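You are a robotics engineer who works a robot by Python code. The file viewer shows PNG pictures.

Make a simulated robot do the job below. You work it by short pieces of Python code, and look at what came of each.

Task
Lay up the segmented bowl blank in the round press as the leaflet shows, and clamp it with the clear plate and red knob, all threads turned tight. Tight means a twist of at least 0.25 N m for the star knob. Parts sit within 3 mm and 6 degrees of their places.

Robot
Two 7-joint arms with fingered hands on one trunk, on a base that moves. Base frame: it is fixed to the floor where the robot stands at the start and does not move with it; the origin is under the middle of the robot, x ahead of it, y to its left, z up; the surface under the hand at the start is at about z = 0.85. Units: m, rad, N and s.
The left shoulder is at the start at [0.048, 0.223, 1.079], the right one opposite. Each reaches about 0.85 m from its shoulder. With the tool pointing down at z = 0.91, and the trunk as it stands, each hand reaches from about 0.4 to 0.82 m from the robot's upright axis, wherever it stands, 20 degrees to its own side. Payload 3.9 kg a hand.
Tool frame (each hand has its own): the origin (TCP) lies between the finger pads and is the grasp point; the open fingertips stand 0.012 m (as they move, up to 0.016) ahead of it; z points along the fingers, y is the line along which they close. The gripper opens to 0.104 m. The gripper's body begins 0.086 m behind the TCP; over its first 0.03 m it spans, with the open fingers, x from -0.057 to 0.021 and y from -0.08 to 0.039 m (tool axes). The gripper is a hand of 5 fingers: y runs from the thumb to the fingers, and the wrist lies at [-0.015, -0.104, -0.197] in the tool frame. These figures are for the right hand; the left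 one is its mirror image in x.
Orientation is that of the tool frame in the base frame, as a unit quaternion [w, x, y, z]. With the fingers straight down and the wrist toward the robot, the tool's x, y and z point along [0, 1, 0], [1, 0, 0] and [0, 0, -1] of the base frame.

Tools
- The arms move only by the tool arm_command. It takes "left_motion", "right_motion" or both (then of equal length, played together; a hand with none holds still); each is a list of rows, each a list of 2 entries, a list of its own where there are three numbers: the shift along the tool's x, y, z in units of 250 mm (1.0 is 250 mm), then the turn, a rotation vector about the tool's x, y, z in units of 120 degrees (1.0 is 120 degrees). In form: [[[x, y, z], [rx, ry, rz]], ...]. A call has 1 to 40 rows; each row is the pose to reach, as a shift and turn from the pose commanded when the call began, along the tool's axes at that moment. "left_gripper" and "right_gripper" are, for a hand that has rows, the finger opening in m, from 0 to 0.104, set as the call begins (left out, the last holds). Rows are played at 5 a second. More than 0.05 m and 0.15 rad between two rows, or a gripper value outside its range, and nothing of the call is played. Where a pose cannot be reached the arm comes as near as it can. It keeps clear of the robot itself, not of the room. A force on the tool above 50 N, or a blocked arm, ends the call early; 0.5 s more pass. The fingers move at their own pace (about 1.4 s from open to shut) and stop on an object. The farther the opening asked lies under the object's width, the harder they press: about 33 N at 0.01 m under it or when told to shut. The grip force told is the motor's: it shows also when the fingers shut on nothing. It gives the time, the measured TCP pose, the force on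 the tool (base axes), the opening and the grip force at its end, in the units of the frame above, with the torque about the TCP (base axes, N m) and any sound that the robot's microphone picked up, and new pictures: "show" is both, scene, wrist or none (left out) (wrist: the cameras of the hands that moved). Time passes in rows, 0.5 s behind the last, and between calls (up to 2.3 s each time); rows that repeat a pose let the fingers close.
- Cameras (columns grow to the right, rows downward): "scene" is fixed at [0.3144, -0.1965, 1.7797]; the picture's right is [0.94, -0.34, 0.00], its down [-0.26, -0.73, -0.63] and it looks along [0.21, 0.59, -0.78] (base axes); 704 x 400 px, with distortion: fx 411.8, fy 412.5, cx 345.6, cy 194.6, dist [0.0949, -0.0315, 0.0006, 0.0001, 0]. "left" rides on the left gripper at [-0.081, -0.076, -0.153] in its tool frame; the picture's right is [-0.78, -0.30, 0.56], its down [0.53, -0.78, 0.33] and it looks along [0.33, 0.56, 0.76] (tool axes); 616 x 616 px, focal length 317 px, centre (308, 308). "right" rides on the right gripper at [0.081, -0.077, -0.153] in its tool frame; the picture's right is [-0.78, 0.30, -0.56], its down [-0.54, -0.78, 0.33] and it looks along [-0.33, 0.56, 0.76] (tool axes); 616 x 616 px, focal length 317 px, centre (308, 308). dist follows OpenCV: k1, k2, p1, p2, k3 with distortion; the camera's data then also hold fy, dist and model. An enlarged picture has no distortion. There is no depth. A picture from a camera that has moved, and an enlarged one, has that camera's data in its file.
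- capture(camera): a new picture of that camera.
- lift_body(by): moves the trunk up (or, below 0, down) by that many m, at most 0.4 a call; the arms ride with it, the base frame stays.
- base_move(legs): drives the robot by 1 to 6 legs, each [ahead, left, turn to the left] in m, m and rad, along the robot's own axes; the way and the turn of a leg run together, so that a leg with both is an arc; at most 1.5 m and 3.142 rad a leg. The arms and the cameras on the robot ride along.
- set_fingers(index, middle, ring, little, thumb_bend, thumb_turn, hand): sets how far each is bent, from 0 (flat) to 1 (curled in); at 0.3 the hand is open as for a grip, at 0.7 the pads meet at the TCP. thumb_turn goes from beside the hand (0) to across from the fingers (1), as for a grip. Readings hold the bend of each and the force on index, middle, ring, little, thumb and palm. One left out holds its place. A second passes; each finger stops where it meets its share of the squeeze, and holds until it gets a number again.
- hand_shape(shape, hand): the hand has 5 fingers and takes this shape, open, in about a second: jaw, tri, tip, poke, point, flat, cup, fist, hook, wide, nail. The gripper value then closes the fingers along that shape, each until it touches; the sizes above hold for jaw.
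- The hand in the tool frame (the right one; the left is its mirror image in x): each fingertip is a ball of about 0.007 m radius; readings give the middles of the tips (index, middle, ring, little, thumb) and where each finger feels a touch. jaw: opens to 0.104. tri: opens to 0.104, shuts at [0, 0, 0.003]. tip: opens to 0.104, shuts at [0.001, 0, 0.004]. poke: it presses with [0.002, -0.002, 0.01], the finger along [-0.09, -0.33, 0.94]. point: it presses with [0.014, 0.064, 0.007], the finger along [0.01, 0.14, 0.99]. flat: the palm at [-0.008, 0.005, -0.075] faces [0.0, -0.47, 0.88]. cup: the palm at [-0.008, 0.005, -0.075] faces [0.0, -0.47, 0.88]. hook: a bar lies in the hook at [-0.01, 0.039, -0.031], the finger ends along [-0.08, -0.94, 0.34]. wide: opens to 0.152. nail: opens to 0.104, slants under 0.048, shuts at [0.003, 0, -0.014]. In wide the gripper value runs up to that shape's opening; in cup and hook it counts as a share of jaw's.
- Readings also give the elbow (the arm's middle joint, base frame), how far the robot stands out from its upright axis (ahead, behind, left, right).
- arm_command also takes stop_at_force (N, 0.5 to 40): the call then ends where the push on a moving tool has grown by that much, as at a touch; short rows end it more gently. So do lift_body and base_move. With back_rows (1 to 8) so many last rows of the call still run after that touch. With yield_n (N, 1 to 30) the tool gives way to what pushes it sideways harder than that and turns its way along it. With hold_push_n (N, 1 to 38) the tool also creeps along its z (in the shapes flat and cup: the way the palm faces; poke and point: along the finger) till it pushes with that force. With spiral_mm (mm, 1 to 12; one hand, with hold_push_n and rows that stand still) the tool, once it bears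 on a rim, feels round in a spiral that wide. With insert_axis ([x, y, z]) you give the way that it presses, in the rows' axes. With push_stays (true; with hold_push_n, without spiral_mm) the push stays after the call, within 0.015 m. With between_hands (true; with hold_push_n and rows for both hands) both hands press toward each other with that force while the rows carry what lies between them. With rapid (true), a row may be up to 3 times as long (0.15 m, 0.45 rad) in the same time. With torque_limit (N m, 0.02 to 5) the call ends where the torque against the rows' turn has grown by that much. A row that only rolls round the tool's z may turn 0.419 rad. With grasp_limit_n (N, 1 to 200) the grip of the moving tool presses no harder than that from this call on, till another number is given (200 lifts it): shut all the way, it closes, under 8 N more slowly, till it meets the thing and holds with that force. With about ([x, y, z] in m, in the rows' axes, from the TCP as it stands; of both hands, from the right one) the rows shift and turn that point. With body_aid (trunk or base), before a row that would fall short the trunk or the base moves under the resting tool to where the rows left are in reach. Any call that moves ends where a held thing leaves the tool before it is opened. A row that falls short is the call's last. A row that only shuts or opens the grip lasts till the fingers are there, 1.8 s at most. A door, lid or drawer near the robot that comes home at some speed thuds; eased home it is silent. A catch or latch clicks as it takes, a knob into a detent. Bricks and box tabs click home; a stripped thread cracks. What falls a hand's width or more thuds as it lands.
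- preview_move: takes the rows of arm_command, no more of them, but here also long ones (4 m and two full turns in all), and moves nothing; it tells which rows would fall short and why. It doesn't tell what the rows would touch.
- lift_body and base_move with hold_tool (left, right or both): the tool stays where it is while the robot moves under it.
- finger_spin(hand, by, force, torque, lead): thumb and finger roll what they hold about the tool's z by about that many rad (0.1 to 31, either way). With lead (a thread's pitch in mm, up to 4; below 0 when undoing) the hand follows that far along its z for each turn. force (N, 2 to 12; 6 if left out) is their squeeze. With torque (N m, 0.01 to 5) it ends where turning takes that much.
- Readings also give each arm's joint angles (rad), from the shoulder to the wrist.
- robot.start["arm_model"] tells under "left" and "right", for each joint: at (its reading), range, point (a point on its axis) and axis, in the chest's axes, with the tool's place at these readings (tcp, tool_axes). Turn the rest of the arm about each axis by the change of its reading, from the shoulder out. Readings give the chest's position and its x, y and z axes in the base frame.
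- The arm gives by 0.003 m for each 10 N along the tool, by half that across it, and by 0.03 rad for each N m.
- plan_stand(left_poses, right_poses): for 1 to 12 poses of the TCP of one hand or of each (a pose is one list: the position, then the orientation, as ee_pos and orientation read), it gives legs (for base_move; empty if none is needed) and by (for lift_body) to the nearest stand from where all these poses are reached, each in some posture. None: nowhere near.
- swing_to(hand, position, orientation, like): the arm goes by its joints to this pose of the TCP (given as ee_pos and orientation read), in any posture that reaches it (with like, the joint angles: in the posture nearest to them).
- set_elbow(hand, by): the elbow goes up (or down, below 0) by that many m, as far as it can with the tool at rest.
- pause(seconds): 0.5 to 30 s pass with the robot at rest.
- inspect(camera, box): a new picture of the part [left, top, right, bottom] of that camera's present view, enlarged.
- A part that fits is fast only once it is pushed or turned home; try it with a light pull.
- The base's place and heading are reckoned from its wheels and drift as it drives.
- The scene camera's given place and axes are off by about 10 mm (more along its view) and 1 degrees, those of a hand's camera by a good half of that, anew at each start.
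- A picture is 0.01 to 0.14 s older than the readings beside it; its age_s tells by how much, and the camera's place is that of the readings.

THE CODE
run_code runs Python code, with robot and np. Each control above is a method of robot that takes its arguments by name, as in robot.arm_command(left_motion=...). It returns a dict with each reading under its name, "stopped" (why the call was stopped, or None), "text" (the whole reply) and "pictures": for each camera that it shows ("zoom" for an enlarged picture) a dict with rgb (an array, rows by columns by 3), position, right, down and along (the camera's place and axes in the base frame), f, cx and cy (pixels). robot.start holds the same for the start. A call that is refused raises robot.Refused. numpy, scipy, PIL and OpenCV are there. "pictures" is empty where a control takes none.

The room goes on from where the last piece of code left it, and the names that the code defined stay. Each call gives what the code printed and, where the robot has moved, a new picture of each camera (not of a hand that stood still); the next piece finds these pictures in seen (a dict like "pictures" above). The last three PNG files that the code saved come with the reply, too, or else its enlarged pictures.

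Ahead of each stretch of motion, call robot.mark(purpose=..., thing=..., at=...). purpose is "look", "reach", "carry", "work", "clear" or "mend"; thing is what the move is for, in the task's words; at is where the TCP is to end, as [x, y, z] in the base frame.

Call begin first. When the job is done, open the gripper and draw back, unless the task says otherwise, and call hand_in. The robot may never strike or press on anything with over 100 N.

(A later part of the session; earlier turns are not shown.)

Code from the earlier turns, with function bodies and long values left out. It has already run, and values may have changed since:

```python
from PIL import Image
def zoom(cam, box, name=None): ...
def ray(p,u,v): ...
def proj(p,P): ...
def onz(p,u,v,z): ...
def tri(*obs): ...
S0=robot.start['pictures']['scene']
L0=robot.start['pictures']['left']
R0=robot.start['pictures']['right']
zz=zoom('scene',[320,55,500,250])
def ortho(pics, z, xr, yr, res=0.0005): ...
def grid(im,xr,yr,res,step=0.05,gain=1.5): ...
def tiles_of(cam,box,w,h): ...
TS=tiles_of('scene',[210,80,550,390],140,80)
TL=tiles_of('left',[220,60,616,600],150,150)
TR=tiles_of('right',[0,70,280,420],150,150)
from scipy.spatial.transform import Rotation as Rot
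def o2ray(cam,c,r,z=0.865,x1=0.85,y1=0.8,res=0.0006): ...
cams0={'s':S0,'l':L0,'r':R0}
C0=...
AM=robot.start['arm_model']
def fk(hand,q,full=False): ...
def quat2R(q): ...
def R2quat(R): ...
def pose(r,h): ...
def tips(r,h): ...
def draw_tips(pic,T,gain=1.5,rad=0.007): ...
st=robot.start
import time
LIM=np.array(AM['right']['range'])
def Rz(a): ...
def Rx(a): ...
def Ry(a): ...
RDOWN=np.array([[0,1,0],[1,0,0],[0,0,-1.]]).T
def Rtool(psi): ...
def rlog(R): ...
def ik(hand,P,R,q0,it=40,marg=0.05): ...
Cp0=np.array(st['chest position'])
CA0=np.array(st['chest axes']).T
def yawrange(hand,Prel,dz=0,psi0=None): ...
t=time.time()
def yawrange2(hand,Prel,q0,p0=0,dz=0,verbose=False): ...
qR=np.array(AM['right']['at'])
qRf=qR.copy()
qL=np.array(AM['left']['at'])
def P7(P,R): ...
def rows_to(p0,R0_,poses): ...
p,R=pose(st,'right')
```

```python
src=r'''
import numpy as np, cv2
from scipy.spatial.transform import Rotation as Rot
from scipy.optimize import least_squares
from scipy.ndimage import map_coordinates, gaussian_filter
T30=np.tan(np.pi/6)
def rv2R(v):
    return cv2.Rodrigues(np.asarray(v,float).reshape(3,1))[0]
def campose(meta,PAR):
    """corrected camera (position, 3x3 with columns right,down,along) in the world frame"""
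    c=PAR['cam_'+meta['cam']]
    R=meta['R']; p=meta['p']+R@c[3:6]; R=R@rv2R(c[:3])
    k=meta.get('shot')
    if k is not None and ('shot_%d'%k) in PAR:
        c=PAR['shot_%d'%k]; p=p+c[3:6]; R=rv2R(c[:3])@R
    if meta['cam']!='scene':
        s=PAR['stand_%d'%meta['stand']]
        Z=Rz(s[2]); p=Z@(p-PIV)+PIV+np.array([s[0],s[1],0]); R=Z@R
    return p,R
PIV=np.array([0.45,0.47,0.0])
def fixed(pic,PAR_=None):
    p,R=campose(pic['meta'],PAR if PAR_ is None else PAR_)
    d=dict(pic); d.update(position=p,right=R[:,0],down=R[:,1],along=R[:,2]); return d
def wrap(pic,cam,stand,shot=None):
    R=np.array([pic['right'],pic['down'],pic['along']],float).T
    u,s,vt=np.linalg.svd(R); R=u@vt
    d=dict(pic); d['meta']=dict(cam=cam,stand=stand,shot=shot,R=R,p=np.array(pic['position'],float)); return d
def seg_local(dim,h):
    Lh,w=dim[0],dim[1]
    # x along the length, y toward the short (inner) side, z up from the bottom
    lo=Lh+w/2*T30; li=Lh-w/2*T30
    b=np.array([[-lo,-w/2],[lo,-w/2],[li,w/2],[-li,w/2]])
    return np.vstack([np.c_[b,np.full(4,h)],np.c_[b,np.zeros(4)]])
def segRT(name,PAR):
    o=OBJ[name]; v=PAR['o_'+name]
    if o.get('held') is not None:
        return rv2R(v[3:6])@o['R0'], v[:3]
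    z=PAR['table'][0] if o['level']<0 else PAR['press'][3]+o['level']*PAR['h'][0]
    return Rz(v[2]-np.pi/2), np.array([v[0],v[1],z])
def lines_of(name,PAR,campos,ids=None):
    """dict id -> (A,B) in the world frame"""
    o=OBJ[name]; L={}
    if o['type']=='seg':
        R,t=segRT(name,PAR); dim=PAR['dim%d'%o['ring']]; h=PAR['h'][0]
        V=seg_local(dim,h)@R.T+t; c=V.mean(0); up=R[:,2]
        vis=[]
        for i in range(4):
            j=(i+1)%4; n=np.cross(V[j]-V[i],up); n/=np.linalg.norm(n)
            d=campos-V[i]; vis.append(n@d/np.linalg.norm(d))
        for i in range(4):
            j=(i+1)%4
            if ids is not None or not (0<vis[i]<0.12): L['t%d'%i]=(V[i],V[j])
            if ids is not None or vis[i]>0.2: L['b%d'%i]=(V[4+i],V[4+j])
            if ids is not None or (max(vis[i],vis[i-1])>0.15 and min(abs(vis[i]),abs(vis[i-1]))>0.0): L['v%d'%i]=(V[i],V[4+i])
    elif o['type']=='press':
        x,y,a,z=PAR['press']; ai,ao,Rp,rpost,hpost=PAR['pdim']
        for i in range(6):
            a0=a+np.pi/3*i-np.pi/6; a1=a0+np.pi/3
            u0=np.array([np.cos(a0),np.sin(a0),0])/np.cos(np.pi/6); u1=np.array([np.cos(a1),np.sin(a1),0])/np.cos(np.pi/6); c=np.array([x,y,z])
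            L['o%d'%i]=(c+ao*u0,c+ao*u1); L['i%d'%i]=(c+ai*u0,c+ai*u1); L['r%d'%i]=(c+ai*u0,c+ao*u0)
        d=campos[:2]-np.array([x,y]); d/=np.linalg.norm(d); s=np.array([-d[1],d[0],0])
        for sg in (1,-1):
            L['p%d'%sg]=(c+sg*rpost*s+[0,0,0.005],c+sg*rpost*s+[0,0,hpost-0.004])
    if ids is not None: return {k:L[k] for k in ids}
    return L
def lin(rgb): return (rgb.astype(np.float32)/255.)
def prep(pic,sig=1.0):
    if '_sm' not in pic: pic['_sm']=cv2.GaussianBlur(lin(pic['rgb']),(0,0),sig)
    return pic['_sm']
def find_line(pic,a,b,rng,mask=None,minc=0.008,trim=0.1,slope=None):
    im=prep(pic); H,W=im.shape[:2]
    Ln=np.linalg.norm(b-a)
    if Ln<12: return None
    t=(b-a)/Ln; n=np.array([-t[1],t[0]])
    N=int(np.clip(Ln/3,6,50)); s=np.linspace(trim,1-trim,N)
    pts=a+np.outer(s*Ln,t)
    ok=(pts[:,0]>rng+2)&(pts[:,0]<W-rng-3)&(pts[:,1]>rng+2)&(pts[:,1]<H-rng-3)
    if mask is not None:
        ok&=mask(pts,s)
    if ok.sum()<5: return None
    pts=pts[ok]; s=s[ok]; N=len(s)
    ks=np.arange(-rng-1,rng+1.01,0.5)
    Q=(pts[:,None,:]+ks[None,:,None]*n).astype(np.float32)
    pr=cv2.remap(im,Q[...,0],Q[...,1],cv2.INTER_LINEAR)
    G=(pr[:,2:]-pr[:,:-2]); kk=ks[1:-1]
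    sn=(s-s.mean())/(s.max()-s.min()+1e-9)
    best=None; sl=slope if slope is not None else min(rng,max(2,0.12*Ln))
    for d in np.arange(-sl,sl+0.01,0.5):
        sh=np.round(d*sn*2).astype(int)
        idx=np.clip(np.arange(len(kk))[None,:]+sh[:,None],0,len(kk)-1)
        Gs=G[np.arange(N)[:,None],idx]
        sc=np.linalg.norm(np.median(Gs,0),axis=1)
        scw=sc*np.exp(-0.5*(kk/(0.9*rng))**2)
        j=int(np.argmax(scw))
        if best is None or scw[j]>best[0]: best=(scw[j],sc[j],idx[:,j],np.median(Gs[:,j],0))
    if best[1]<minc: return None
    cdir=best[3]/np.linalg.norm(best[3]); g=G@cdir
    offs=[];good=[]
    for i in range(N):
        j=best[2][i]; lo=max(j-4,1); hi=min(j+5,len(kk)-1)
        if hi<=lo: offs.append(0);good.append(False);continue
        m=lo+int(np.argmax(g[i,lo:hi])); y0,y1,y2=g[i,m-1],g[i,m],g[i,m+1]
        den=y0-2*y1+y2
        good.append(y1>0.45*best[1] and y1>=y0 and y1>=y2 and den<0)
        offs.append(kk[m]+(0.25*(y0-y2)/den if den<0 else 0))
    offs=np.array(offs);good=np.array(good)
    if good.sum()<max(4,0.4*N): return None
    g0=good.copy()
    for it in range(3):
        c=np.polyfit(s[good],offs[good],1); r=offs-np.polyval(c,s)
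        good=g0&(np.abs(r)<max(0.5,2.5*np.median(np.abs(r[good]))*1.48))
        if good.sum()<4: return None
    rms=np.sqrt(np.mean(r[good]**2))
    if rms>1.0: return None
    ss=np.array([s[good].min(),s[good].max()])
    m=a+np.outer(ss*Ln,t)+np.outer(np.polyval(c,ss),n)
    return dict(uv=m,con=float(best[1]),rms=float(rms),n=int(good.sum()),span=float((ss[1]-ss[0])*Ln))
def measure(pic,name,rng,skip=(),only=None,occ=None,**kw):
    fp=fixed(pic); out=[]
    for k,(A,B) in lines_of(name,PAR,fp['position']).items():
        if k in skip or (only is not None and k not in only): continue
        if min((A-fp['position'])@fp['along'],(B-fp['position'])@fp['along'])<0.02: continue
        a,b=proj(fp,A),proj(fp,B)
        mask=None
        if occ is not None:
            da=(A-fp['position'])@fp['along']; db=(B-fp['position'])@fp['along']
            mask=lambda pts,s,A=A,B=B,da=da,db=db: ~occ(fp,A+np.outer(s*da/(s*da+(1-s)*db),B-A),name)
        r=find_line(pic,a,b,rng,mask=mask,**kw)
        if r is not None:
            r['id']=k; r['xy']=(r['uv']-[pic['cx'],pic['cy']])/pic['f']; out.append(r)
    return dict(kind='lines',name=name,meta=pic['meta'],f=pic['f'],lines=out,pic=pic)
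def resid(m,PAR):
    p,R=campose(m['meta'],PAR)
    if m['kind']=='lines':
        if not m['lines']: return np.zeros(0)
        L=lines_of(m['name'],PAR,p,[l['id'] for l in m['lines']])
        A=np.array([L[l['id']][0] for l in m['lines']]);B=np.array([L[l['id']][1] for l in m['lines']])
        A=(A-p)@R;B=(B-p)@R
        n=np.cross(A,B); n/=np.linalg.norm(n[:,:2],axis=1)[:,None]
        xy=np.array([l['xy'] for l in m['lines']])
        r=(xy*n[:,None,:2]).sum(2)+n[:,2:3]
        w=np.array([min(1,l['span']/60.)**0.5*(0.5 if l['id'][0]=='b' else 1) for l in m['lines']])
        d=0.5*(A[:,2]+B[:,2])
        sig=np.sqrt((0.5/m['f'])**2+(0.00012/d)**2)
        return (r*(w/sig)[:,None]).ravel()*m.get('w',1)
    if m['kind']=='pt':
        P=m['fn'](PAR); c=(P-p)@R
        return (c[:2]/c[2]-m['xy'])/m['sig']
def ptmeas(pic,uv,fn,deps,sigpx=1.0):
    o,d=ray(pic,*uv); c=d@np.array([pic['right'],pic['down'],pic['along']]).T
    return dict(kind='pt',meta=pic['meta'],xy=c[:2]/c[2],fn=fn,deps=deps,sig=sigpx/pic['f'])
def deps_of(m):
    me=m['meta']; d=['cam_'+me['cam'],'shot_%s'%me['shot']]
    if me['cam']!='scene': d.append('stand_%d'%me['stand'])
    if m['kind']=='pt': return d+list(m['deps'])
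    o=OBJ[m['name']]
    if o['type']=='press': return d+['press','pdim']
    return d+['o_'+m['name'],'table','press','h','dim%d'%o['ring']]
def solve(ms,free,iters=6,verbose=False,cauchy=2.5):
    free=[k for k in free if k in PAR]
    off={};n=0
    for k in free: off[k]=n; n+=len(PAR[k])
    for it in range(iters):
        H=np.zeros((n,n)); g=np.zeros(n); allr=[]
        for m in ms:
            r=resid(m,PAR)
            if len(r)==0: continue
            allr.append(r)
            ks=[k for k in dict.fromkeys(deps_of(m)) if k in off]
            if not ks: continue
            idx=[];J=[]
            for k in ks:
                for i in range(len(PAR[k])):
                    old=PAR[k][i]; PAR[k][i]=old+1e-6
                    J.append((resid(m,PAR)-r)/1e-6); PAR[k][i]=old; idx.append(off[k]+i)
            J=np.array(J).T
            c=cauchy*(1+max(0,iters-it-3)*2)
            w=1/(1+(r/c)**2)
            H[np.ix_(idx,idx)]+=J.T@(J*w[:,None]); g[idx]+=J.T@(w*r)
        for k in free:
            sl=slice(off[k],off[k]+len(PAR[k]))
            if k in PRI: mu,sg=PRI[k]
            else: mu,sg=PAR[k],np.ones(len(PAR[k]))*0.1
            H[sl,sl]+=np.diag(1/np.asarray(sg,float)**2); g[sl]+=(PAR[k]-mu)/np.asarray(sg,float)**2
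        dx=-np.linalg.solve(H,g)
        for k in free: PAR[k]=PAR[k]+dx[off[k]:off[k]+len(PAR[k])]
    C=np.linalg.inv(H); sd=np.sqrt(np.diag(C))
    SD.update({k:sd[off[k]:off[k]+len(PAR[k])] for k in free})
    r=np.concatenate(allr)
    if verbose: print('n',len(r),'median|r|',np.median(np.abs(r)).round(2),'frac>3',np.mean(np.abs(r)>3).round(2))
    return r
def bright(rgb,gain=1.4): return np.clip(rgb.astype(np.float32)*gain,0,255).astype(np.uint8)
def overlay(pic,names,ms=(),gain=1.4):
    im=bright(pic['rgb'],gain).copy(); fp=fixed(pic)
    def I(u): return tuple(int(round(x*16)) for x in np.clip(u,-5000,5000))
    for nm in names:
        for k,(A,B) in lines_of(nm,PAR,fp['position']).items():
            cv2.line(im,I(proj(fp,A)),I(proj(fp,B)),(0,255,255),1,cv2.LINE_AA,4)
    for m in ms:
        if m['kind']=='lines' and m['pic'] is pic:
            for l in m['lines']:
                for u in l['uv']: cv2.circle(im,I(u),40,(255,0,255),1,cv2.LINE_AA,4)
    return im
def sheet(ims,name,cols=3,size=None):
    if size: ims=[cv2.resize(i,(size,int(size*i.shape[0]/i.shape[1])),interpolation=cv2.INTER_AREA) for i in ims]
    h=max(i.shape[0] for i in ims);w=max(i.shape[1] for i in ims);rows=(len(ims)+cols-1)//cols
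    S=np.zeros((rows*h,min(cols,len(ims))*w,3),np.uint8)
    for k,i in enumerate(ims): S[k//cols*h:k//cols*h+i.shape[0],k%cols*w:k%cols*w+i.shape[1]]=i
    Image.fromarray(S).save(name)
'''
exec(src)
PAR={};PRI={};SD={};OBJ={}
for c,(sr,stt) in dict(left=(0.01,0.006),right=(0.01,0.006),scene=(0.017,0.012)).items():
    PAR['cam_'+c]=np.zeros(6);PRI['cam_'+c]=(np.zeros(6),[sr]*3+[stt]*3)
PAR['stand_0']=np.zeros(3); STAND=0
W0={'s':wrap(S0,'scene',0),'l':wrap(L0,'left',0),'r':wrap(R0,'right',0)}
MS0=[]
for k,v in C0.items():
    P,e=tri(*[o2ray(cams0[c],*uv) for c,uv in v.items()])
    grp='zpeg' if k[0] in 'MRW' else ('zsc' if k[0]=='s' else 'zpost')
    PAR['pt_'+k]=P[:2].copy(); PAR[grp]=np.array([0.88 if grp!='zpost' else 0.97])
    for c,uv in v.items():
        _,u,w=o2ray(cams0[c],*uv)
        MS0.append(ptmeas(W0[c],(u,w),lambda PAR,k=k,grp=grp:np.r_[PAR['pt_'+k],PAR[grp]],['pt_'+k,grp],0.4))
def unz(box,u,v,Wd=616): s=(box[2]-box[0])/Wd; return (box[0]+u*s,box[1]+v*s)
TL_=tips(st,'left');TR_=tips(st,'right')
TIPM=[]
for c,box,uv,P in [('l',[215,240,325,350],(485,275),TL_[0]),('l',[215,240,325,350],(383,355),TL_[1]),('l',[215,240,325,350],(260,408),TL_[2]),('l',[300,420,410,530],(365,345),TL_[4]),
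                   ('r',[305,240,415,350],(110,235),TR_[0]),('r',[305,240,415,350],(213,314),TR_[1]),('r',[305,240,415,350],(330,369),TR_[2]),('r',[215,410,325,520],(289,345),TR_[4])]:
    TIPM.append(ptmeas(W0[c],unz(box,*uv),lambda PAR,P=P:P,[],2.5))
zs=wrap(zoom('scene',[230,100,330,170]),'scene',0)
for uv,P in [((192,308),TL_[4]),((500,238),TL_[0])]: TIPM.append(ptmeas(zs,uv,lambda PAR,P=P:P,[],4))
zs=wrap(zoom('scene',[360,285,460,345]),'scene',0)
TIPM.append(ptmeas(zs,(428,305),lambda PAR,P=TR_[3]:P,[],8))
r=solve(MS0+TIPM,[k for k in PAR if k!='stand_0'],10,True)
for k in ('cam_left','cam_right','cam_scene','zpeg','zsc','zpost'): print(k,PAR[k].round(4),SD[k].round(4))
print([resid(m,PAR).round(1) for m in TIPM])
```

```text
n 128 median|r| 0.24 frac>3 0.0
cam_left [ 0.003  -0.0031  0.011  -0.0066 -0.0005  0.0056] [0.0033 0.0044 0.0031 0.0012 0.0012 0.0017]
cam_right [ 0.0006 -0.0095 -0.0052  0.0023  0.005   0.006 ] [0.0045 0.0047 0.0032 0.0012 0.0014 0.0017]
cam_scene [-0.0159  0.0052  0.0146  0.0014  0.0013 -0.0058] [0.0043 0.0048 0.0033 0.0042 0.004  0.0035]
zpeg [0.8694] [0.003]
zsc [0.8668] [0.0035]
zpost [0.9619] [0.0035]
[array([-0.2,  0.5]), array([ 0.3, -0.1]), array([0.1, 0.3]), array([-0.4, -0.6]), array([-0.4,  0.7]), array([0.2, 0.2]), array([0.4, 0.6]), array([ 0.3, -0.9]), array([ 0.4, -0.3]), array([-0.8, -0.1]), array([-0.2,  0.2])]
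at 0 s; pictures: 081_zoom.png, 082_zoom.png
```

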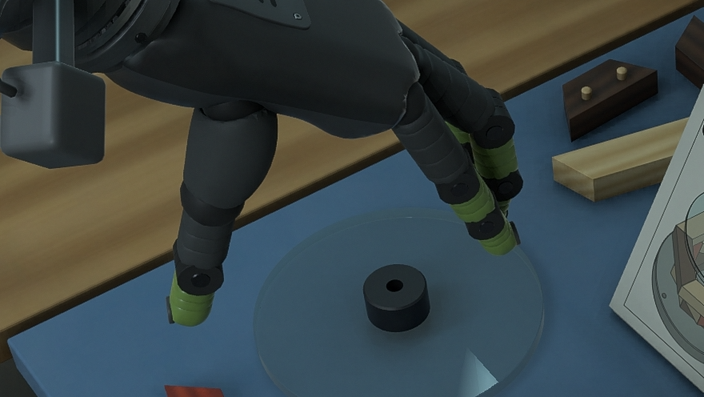

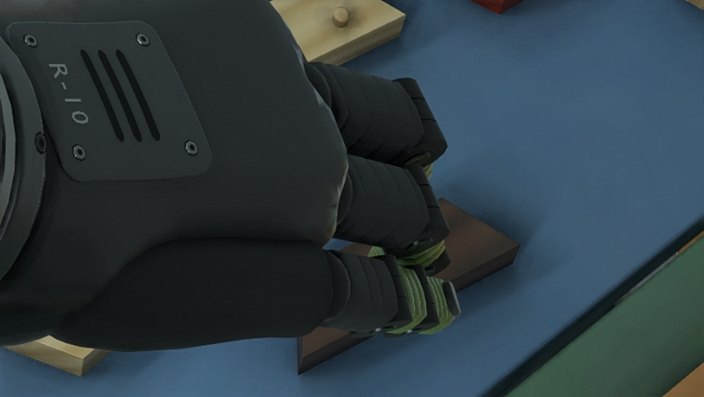

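```python
TSw=[wrap(t,'scene',0) for t in TS];TLw=[wrap(t,'left',0) for t in TL];TRw=[wrap(t,'right',0) for t in TR]
xr=(0.25,0.95);yr=(0.0,0.9)
for n,T in zip('abc',(TSw,TLw,TRw)):
    Image.fromarray(grid(ortho([fixed(t) for t in T],0.863,xr,yr,0.0006),xr,yr,0.0006)).save(n+'.png')
```

```text
at 0 s; pictures: a.png, b.png, c.png
```

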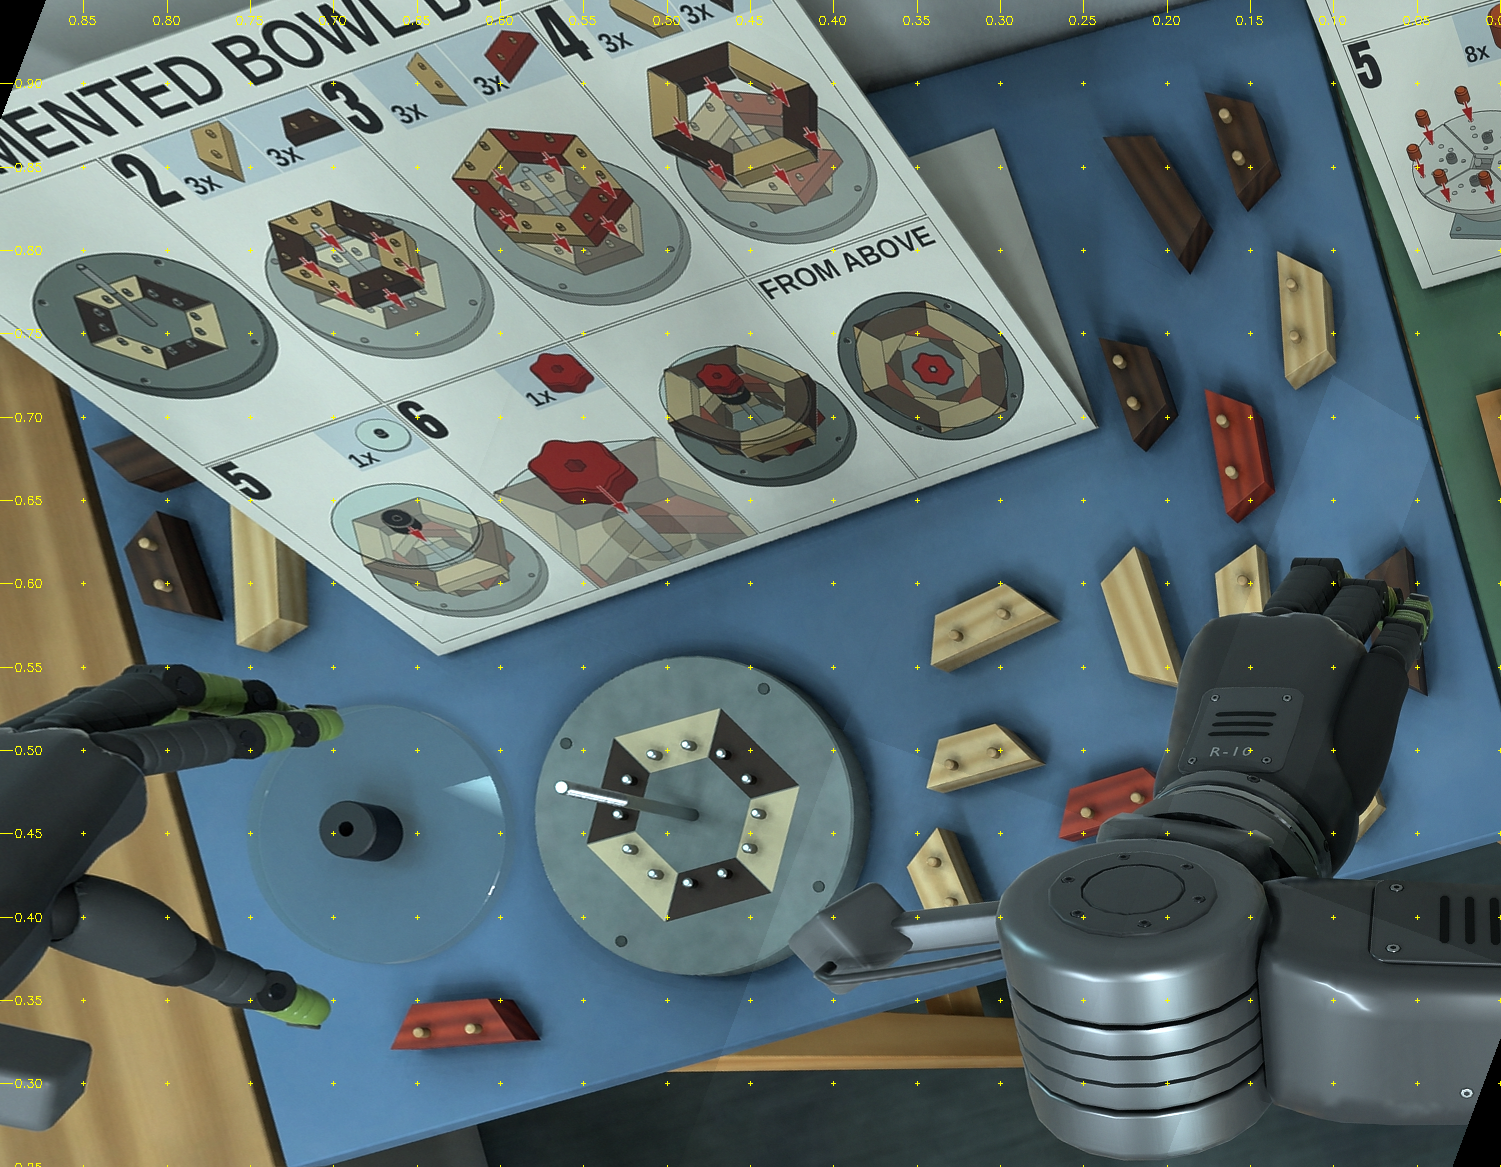

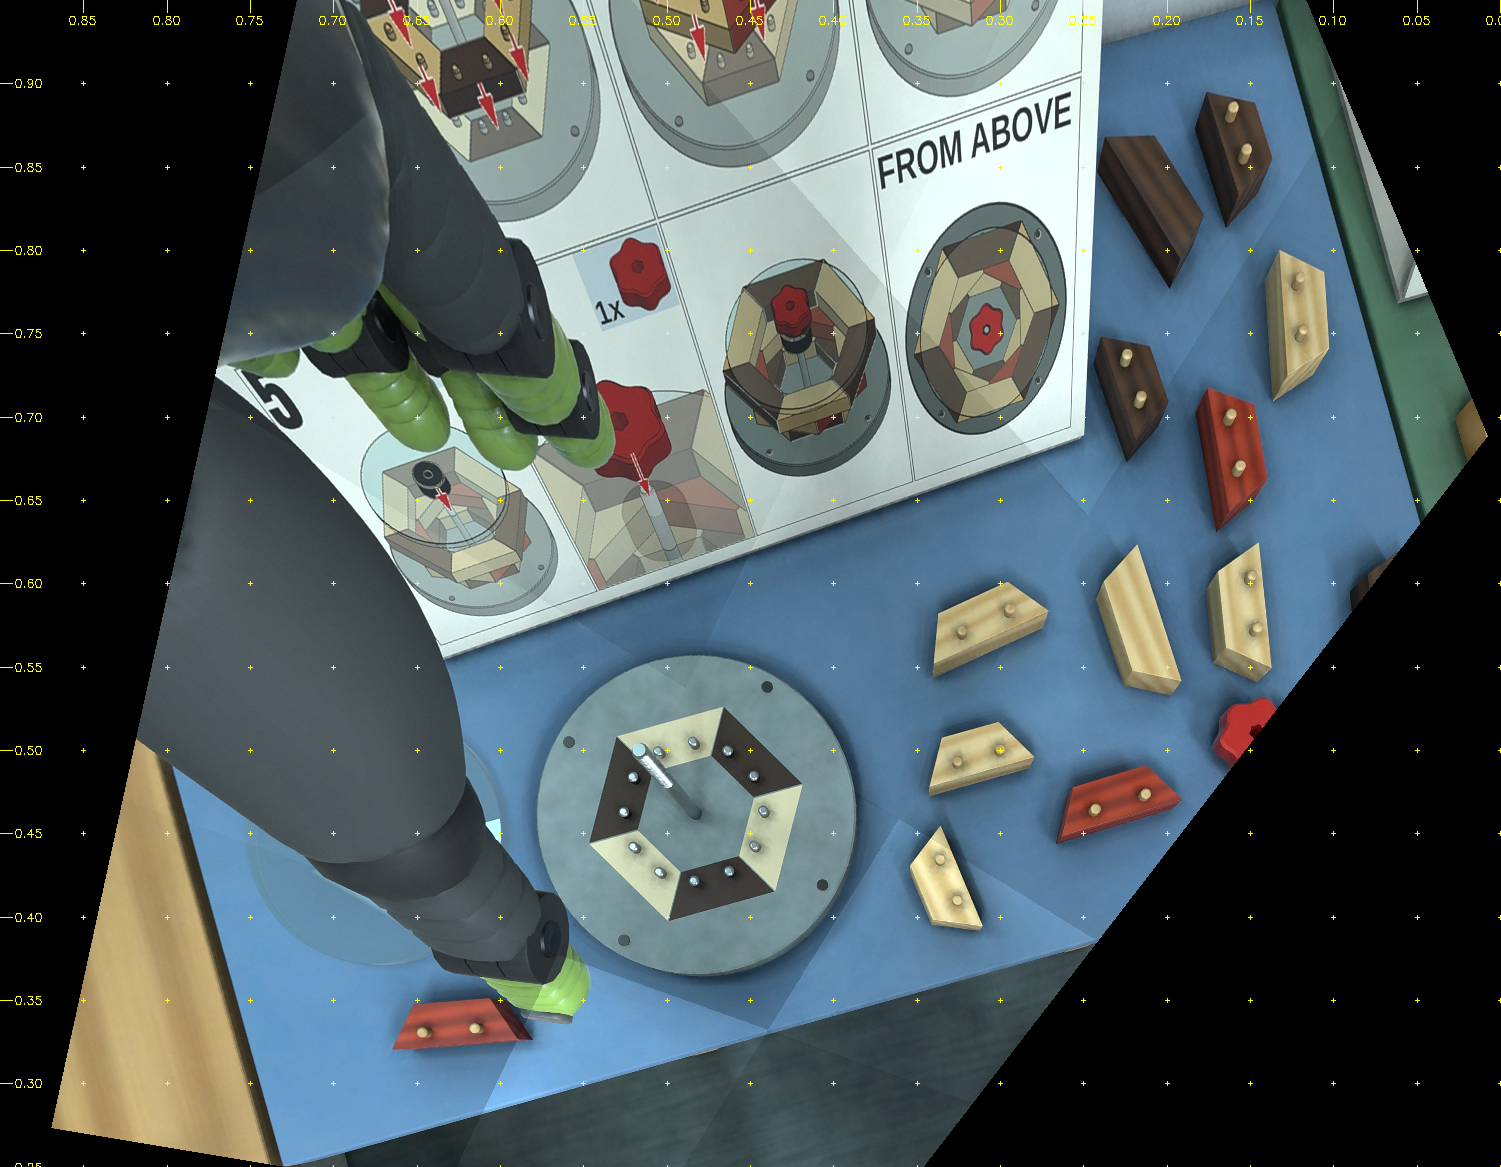

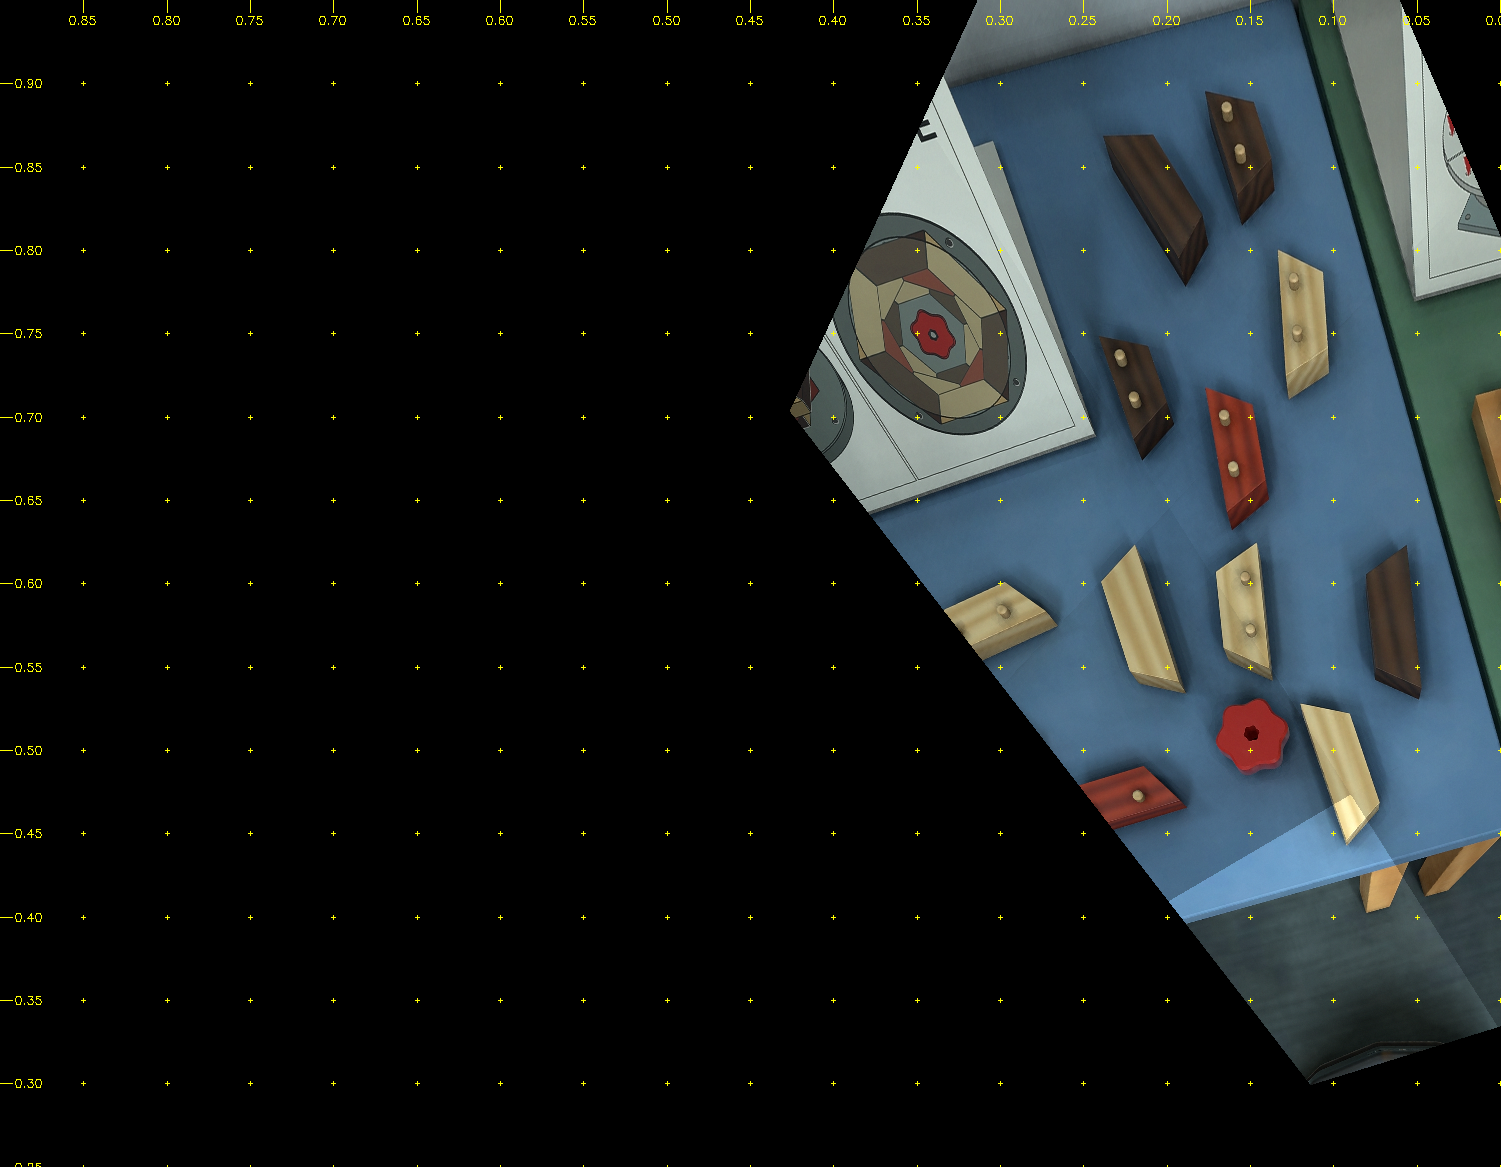

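```python
def opx(c,r): return np.array([0.95-r*0.0006,0.9-c*0.0006])
seeds={'Ma':(1,(941,826),(982,926),(-1,0)),'Mb':(1,(929,788),(1034,757),(0,-1)),'Mc':(2,(933,665),(1048,611),(0,-1)),'Md':(2,(1257,543),(1272,666),(-1,0)),
'Me':(2,(1279,250),(1285,372),(1,0)),'R1':(2,(1059,836),(1181,798),(0,-1)),'R2':(2,(1207,389),(1227,511),(1,0)),'R3':(2,(391,1049),(517,1041),(0,-1)),
'W1':(1,(1100,336),(1140,437),(1,0)),'W2':(1,(1207,92),(1240,195),(1,0)),'W3':(1,(157,511),(190,615),(-1,0)),
'ML1':(3,(1136,545),(1181,680),(-1,0)),'ML2':(3,(1302,704),(1347,840),(1,0)),'ML3':(3,(236,644),(230,503),(1,0)),'WL1':(3,(1407,545),(1421,686),(-1,0)),'WL2':(3,(1105,136),(1182,256),(1,0))}
for k,(ring,a,b,s) in seeds.items():
    A,B=opx(*a),opx(*b); t=(B-A)/np.linalg.norm(B-A); n=np.array([-t[1],t[0]])
    if n@np.array([-s[1],-s[0]])<0: n=-n
    c=(A+B)/2+n*0.0125
    OBJ[k]=dict(type='seg',ring=ring,level=-1); PAR['o_'+k]=np.array([c[0],c[1],np.arctan2(n[1],n[0])])
    print(k,np.linalg.norm(B-A).round(4),end='; ')
PAR['h']=np.array([0.015]);PAR['table']=np.array([0.848])
for i,L in zip((1,2,3),(0.0655,0.075,0.0852)): PAR['dim%d'%i]=np.array([L/2-0.0125*T30,0.025])
OBJ['press']=dict(type='press')
PAR['press']=np.array([*opx(696,814),np.radians(15.5),0.865]);PAR['pdim']=np.array([0.031,0.0565,0.095,0.004,0.095])
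def best_tile(tiles,P,margin=20):
    best=None
    for t in tiles:
        uv=proj(fixed(t),P); h,w=t['rgb'].shape[:2]
        m=min(uv[...,0].min(),uv[...,1].min(),w-uv[...,0].max(),h-uv[...,1].max())
        if best is None or m>best[0]: best=(m,t)
    return best
def obj_pts(name):
    if OBJ[name]['type']=='seg':
        R,t=segRT(name,PAR); return seg_local(PAR['dim%d'%OBJ[name]['ring']],PAR['h'][0])@R.T+t
    x,y,a,z=PAR['press']; return np.array([[x+0.068*np.cos(b),y+0.068*np.sin(b),z] for b in np.arange(0,6.28,0.5)])
def zoom_at(full,pts,pad=6,minw=None):
    cam=full['meta']['cam']; fp=fixed(full)
    pts=np.atleast_2d(pts)
    if (((pts-fp['position'])@fp['along'])<0.02).any(): return None
    uv=proj(fp,pts); H,W=full['rgb'].shape[:2]
    c=(uv.max(0)+uv.min(0))/2
    if not(0<c[0]<W and 0<c[1]<H): return None
    e=uv.max(0)-uv.min(0)+2*pad
    w=max(e[0],e[1]*W/H,minw or W/6); w=min(w,W); h=w*H/W
    x0=np.clip(c[0]-w/2,0,W-w); y0=np.clip(c[1]-h/2,0,H-h)
    box=[int(x0),int(y0),min(W,int(x0+w+0.99)),min(H,int(y0+h+0.99))]
    p=robot.inspect(camera=cam,box=box)['pictures']['zoom']
    return wrap(p,cam,full['meta']['stand'],full['meta']['shot'])
views={'s':['press','Mb','Mc','Me','R2','R3','W1','W2','W3','ML1','ML3','WL2'],'l':['press','Ma','Mb','Mc','Md','Me','R1','R2','R3','W1','W2','ML1','WL2'],'r':['Md','Me','R2','W1','W2','ML1','ML2','WL1','WL2']}
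Z0=[(n,zoom_at(W0[c],obj_pts(n))) for c in views for n in views[c]]
FREE0=['cam_left','cam_right','cam_scene','table','h','dim1','dim2','dim3','press','pdim']+['o_'+k for k in seeds]
for rng in (10,5,3):
    M0=[measure(z,n,rng) for n,z in Z0]
    solve(M0+TIPM,FREE0,6,True)
for k in FREE0[:10]: print(k,PAR[k].round(5),SD[k].round(5))
def crop(im,pic,name,pad=25):
    uv=proj(fixed(pic),obj_pts(name)); a=np.maximum(uv.min(0)-pad,0).astype(int); b=(uv.max(0)+pad).astype(int); return im[a[1]:b[1],a[0]:b[0]]
sheet([crop(overlay(z,[n],M0),z,n) for n,z in Z0 if n!='press'],'a.png',6)
sheet([overlay(z,[n],M0) for n,z in Z0 if n=='press'],'b.png',2)
```

```text
Ma 0.0648; Mb 0.0657; Mc 0.0762; Md 0.0743; Me 0.0733; R1 0.0767; R2 0.0742; R3 0.0758; W1 0.0652; W2 0.0649; W3 0.0655; ML1 0.0854; ML2 0.086; ML3 0.0847; WL1 0.085; WL2 0.0855; n 524 median|r| 0.2 frac>3 0.03
n 544 median|r| 0.18 frac>3 0.01
n 542 median|r| 0.18 frac>3 0.0
cam_left [ 5.870e-03 -2.820e-03  1.057e-02 -6.490e-03 -1.000e-05  3.890e-03] [0.00141 0.0012  0.00171 0.00072 0.00074 0.00118]
cam_right [ 0.00039 -0.00541 -0.00554  0.00135  0.00481  0.00435] [0.00167 0.0017  0.00178 0.00081 0.00068 0.00112]
cam_scene [-0.01641  0.00302  0.01495  0.00388  0.00084 -0.00468] [0.0015  0.00177 0.00179 0.00162 0.00159 0.00232]
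table [0.85037] [0.00238]
h [0.01756] [0.00012]
dim1 [0.02498 0.02589] [0.00011 0.00012]
dim2 [0.03019 0.02592] [0.00012 0.00011]
dim3 [0.03539 0.02591] [0.00015 0.00012]
press [0.46038 0.48049 0.27045 0.8682 ] [0.00102 0.00127 0.00237 0.00233]
pdim [0.03108 0.0571  0.095   0.00345 0.75982] [0.00013 0.00023 0.1     0.1     0.1    ]
at 0 s; pictures: b.png
```

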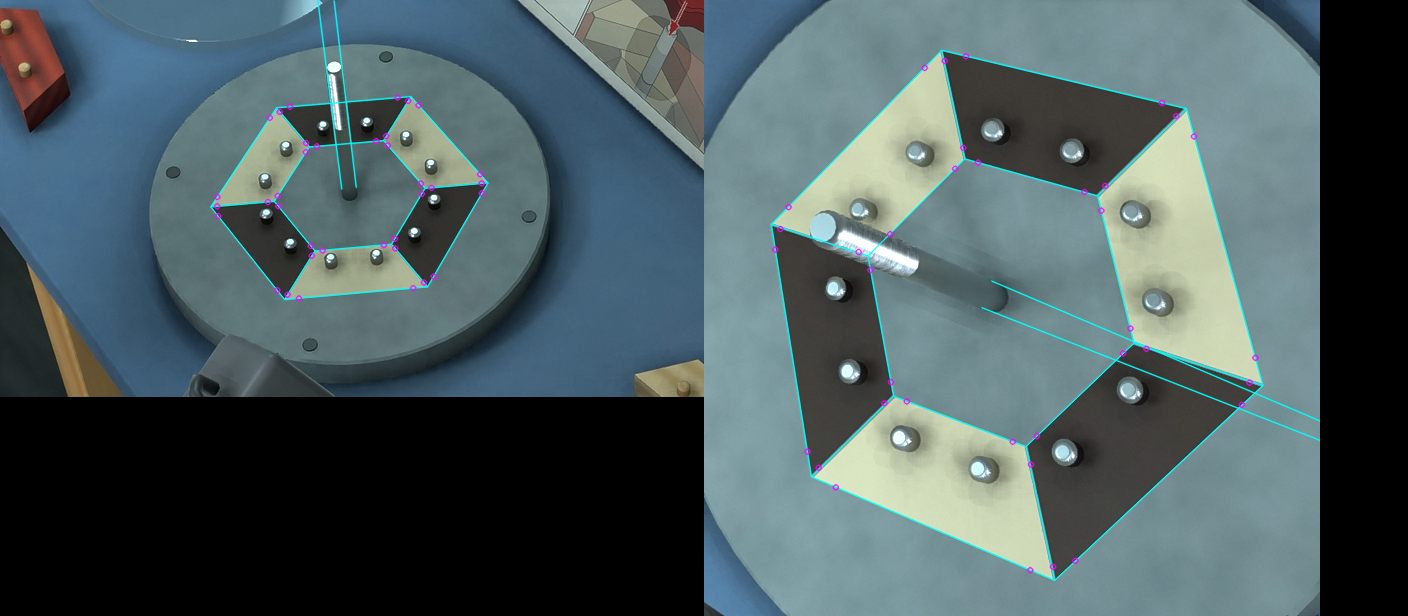

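```python
PAR['pdim'][3:]=[0.004,0.095];PRI['pdim']=(np.array([0.031,0.057,0.095,0.004,0.095]),[0.001,0.001,1e-5,0.001,1e-5])
sheet([cv2.resize(crop(overlay(z,[n],M0),z,n),None,fx=0.7,fy=0.7,interpolation=cv2.INTER_AREA) for n,z in Z0 if n!='press'],'a.png',8)
zs_,zl_=[fixed(z) for n,z in Z0 if n=='press']
print('post top',tri((zs_,334,67),(zl_,823-704,228)))
c=PAR['press']
def to_press(P): return (Rz(-c[2])@(np.asarray(P)-[c[0],c[1],c[3]])).round(4)
for a,b in [((331,257),(1072-704,149)),((377,253),(992-704,129))]: pass
for uv in [(902,437),(981,468),(1064,452),(1130,389),(1155,301),(1133,212),(1072,149),(992,129),(917,152),(834,287),(848,370)]:
    P=onz(zl_,uv[0]-704,uv[1],c[3]+0.006); print(to_press(P),np.linalg.norm(to_press(P)[:2]).round(4))
fz=fixed(wrap(zz,'scene',0)); fl=fixed(W0['l']); fr=fixed(W0['r'])
LEAF=[tri((fz,264,13),(fl,127,277)),tri((fz,516,187),(fl,307,24)),tri((fz,387,387),(fl,448,191),(fr,130,170)),tri((fz,181,201),(fl,290,374))]
for l in LEAF: print(l)
zk=zoom_at(W0['r'],np.array([[0.51,0.15,0.865]])); zp=zoom_at(W0['s'],np.array([[0.45,0.67,0.86]]))
sheet([bright(zk['rgb']),bright(zp['rgb'])],'b.png',2)
for k in seeds: print(k,PAR['o_'+k][:2].round(4),np.degrees(PAR['o_'+k][2]).round(1))
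```

```text
post top (array([0.46049868, 0.48080171, 0.96182513]), [0.0001, 0.0001])
[-0.0111  0.039   0.006 ] 0.0405
[-0.0295  0.0283  0.006 ] 0.0409
[-0.0399  0.0105  0.006 ] 0.0413
[-0.0398 -0.011   0.006 ] 0.0413
[-0.0295 -0.0291  0.006 ] 0.0414
[-0.0112 -0.0399  0.006 ] 0.0414
[ 0.0103 -0.04    0.006 ] 0.0413
[ 0.0287 -0.0291  0.006 ] 0.0409
[ 0.0387 -0.0109  0.006 ] 0.0402
[0.0288 0.0287 0.006 ] 0.0407
[0.0105 0.0394 0.006 ] 0.0408
(array([0.70692158, 0.6991496 , 1.1096402 ]), [0.001, 0.001])
(array([0.83995125, 0.29609318, 1.11383355]), [0.0008, 0.0008])
(array([0.7023532 , 0.24996712, 0.84332604]), [0.0016, 0.0074, 0.0058])
(array([0.55384155, 0.62887708, 0.8670803 ]), [0.0026, 0.0026])
Ma [0.4185 0.3345] 112.6
Mb [0.4979 0.3138] 15.7
Mc [0.5774 0.3101] 24.6
Md [0.5834 0.1543] 95.7
Me [0.7599 0.1172] -86.4
R1 [0.4703 0.2305] 16.8
R2 [0.6797 0.1566] -80.1
R3 [0.3363 0.6248] 4.6
W1 [0.7185 0.2165] -71.4
W2 [0.8642 0.1539] -72.8
W3 [0.6068 0.802 ] 109.8
ML1 [0.5762 0.2168] 107.8
ML2 [0.4899 0.0935] -71.5
ML3 [0.6052 0.7417] -87.4
WL1 [0.577  0.0645] 95.9
WL2 [0.8347 0.203 ] -58.4
at 0 s; pictures: b.png
```

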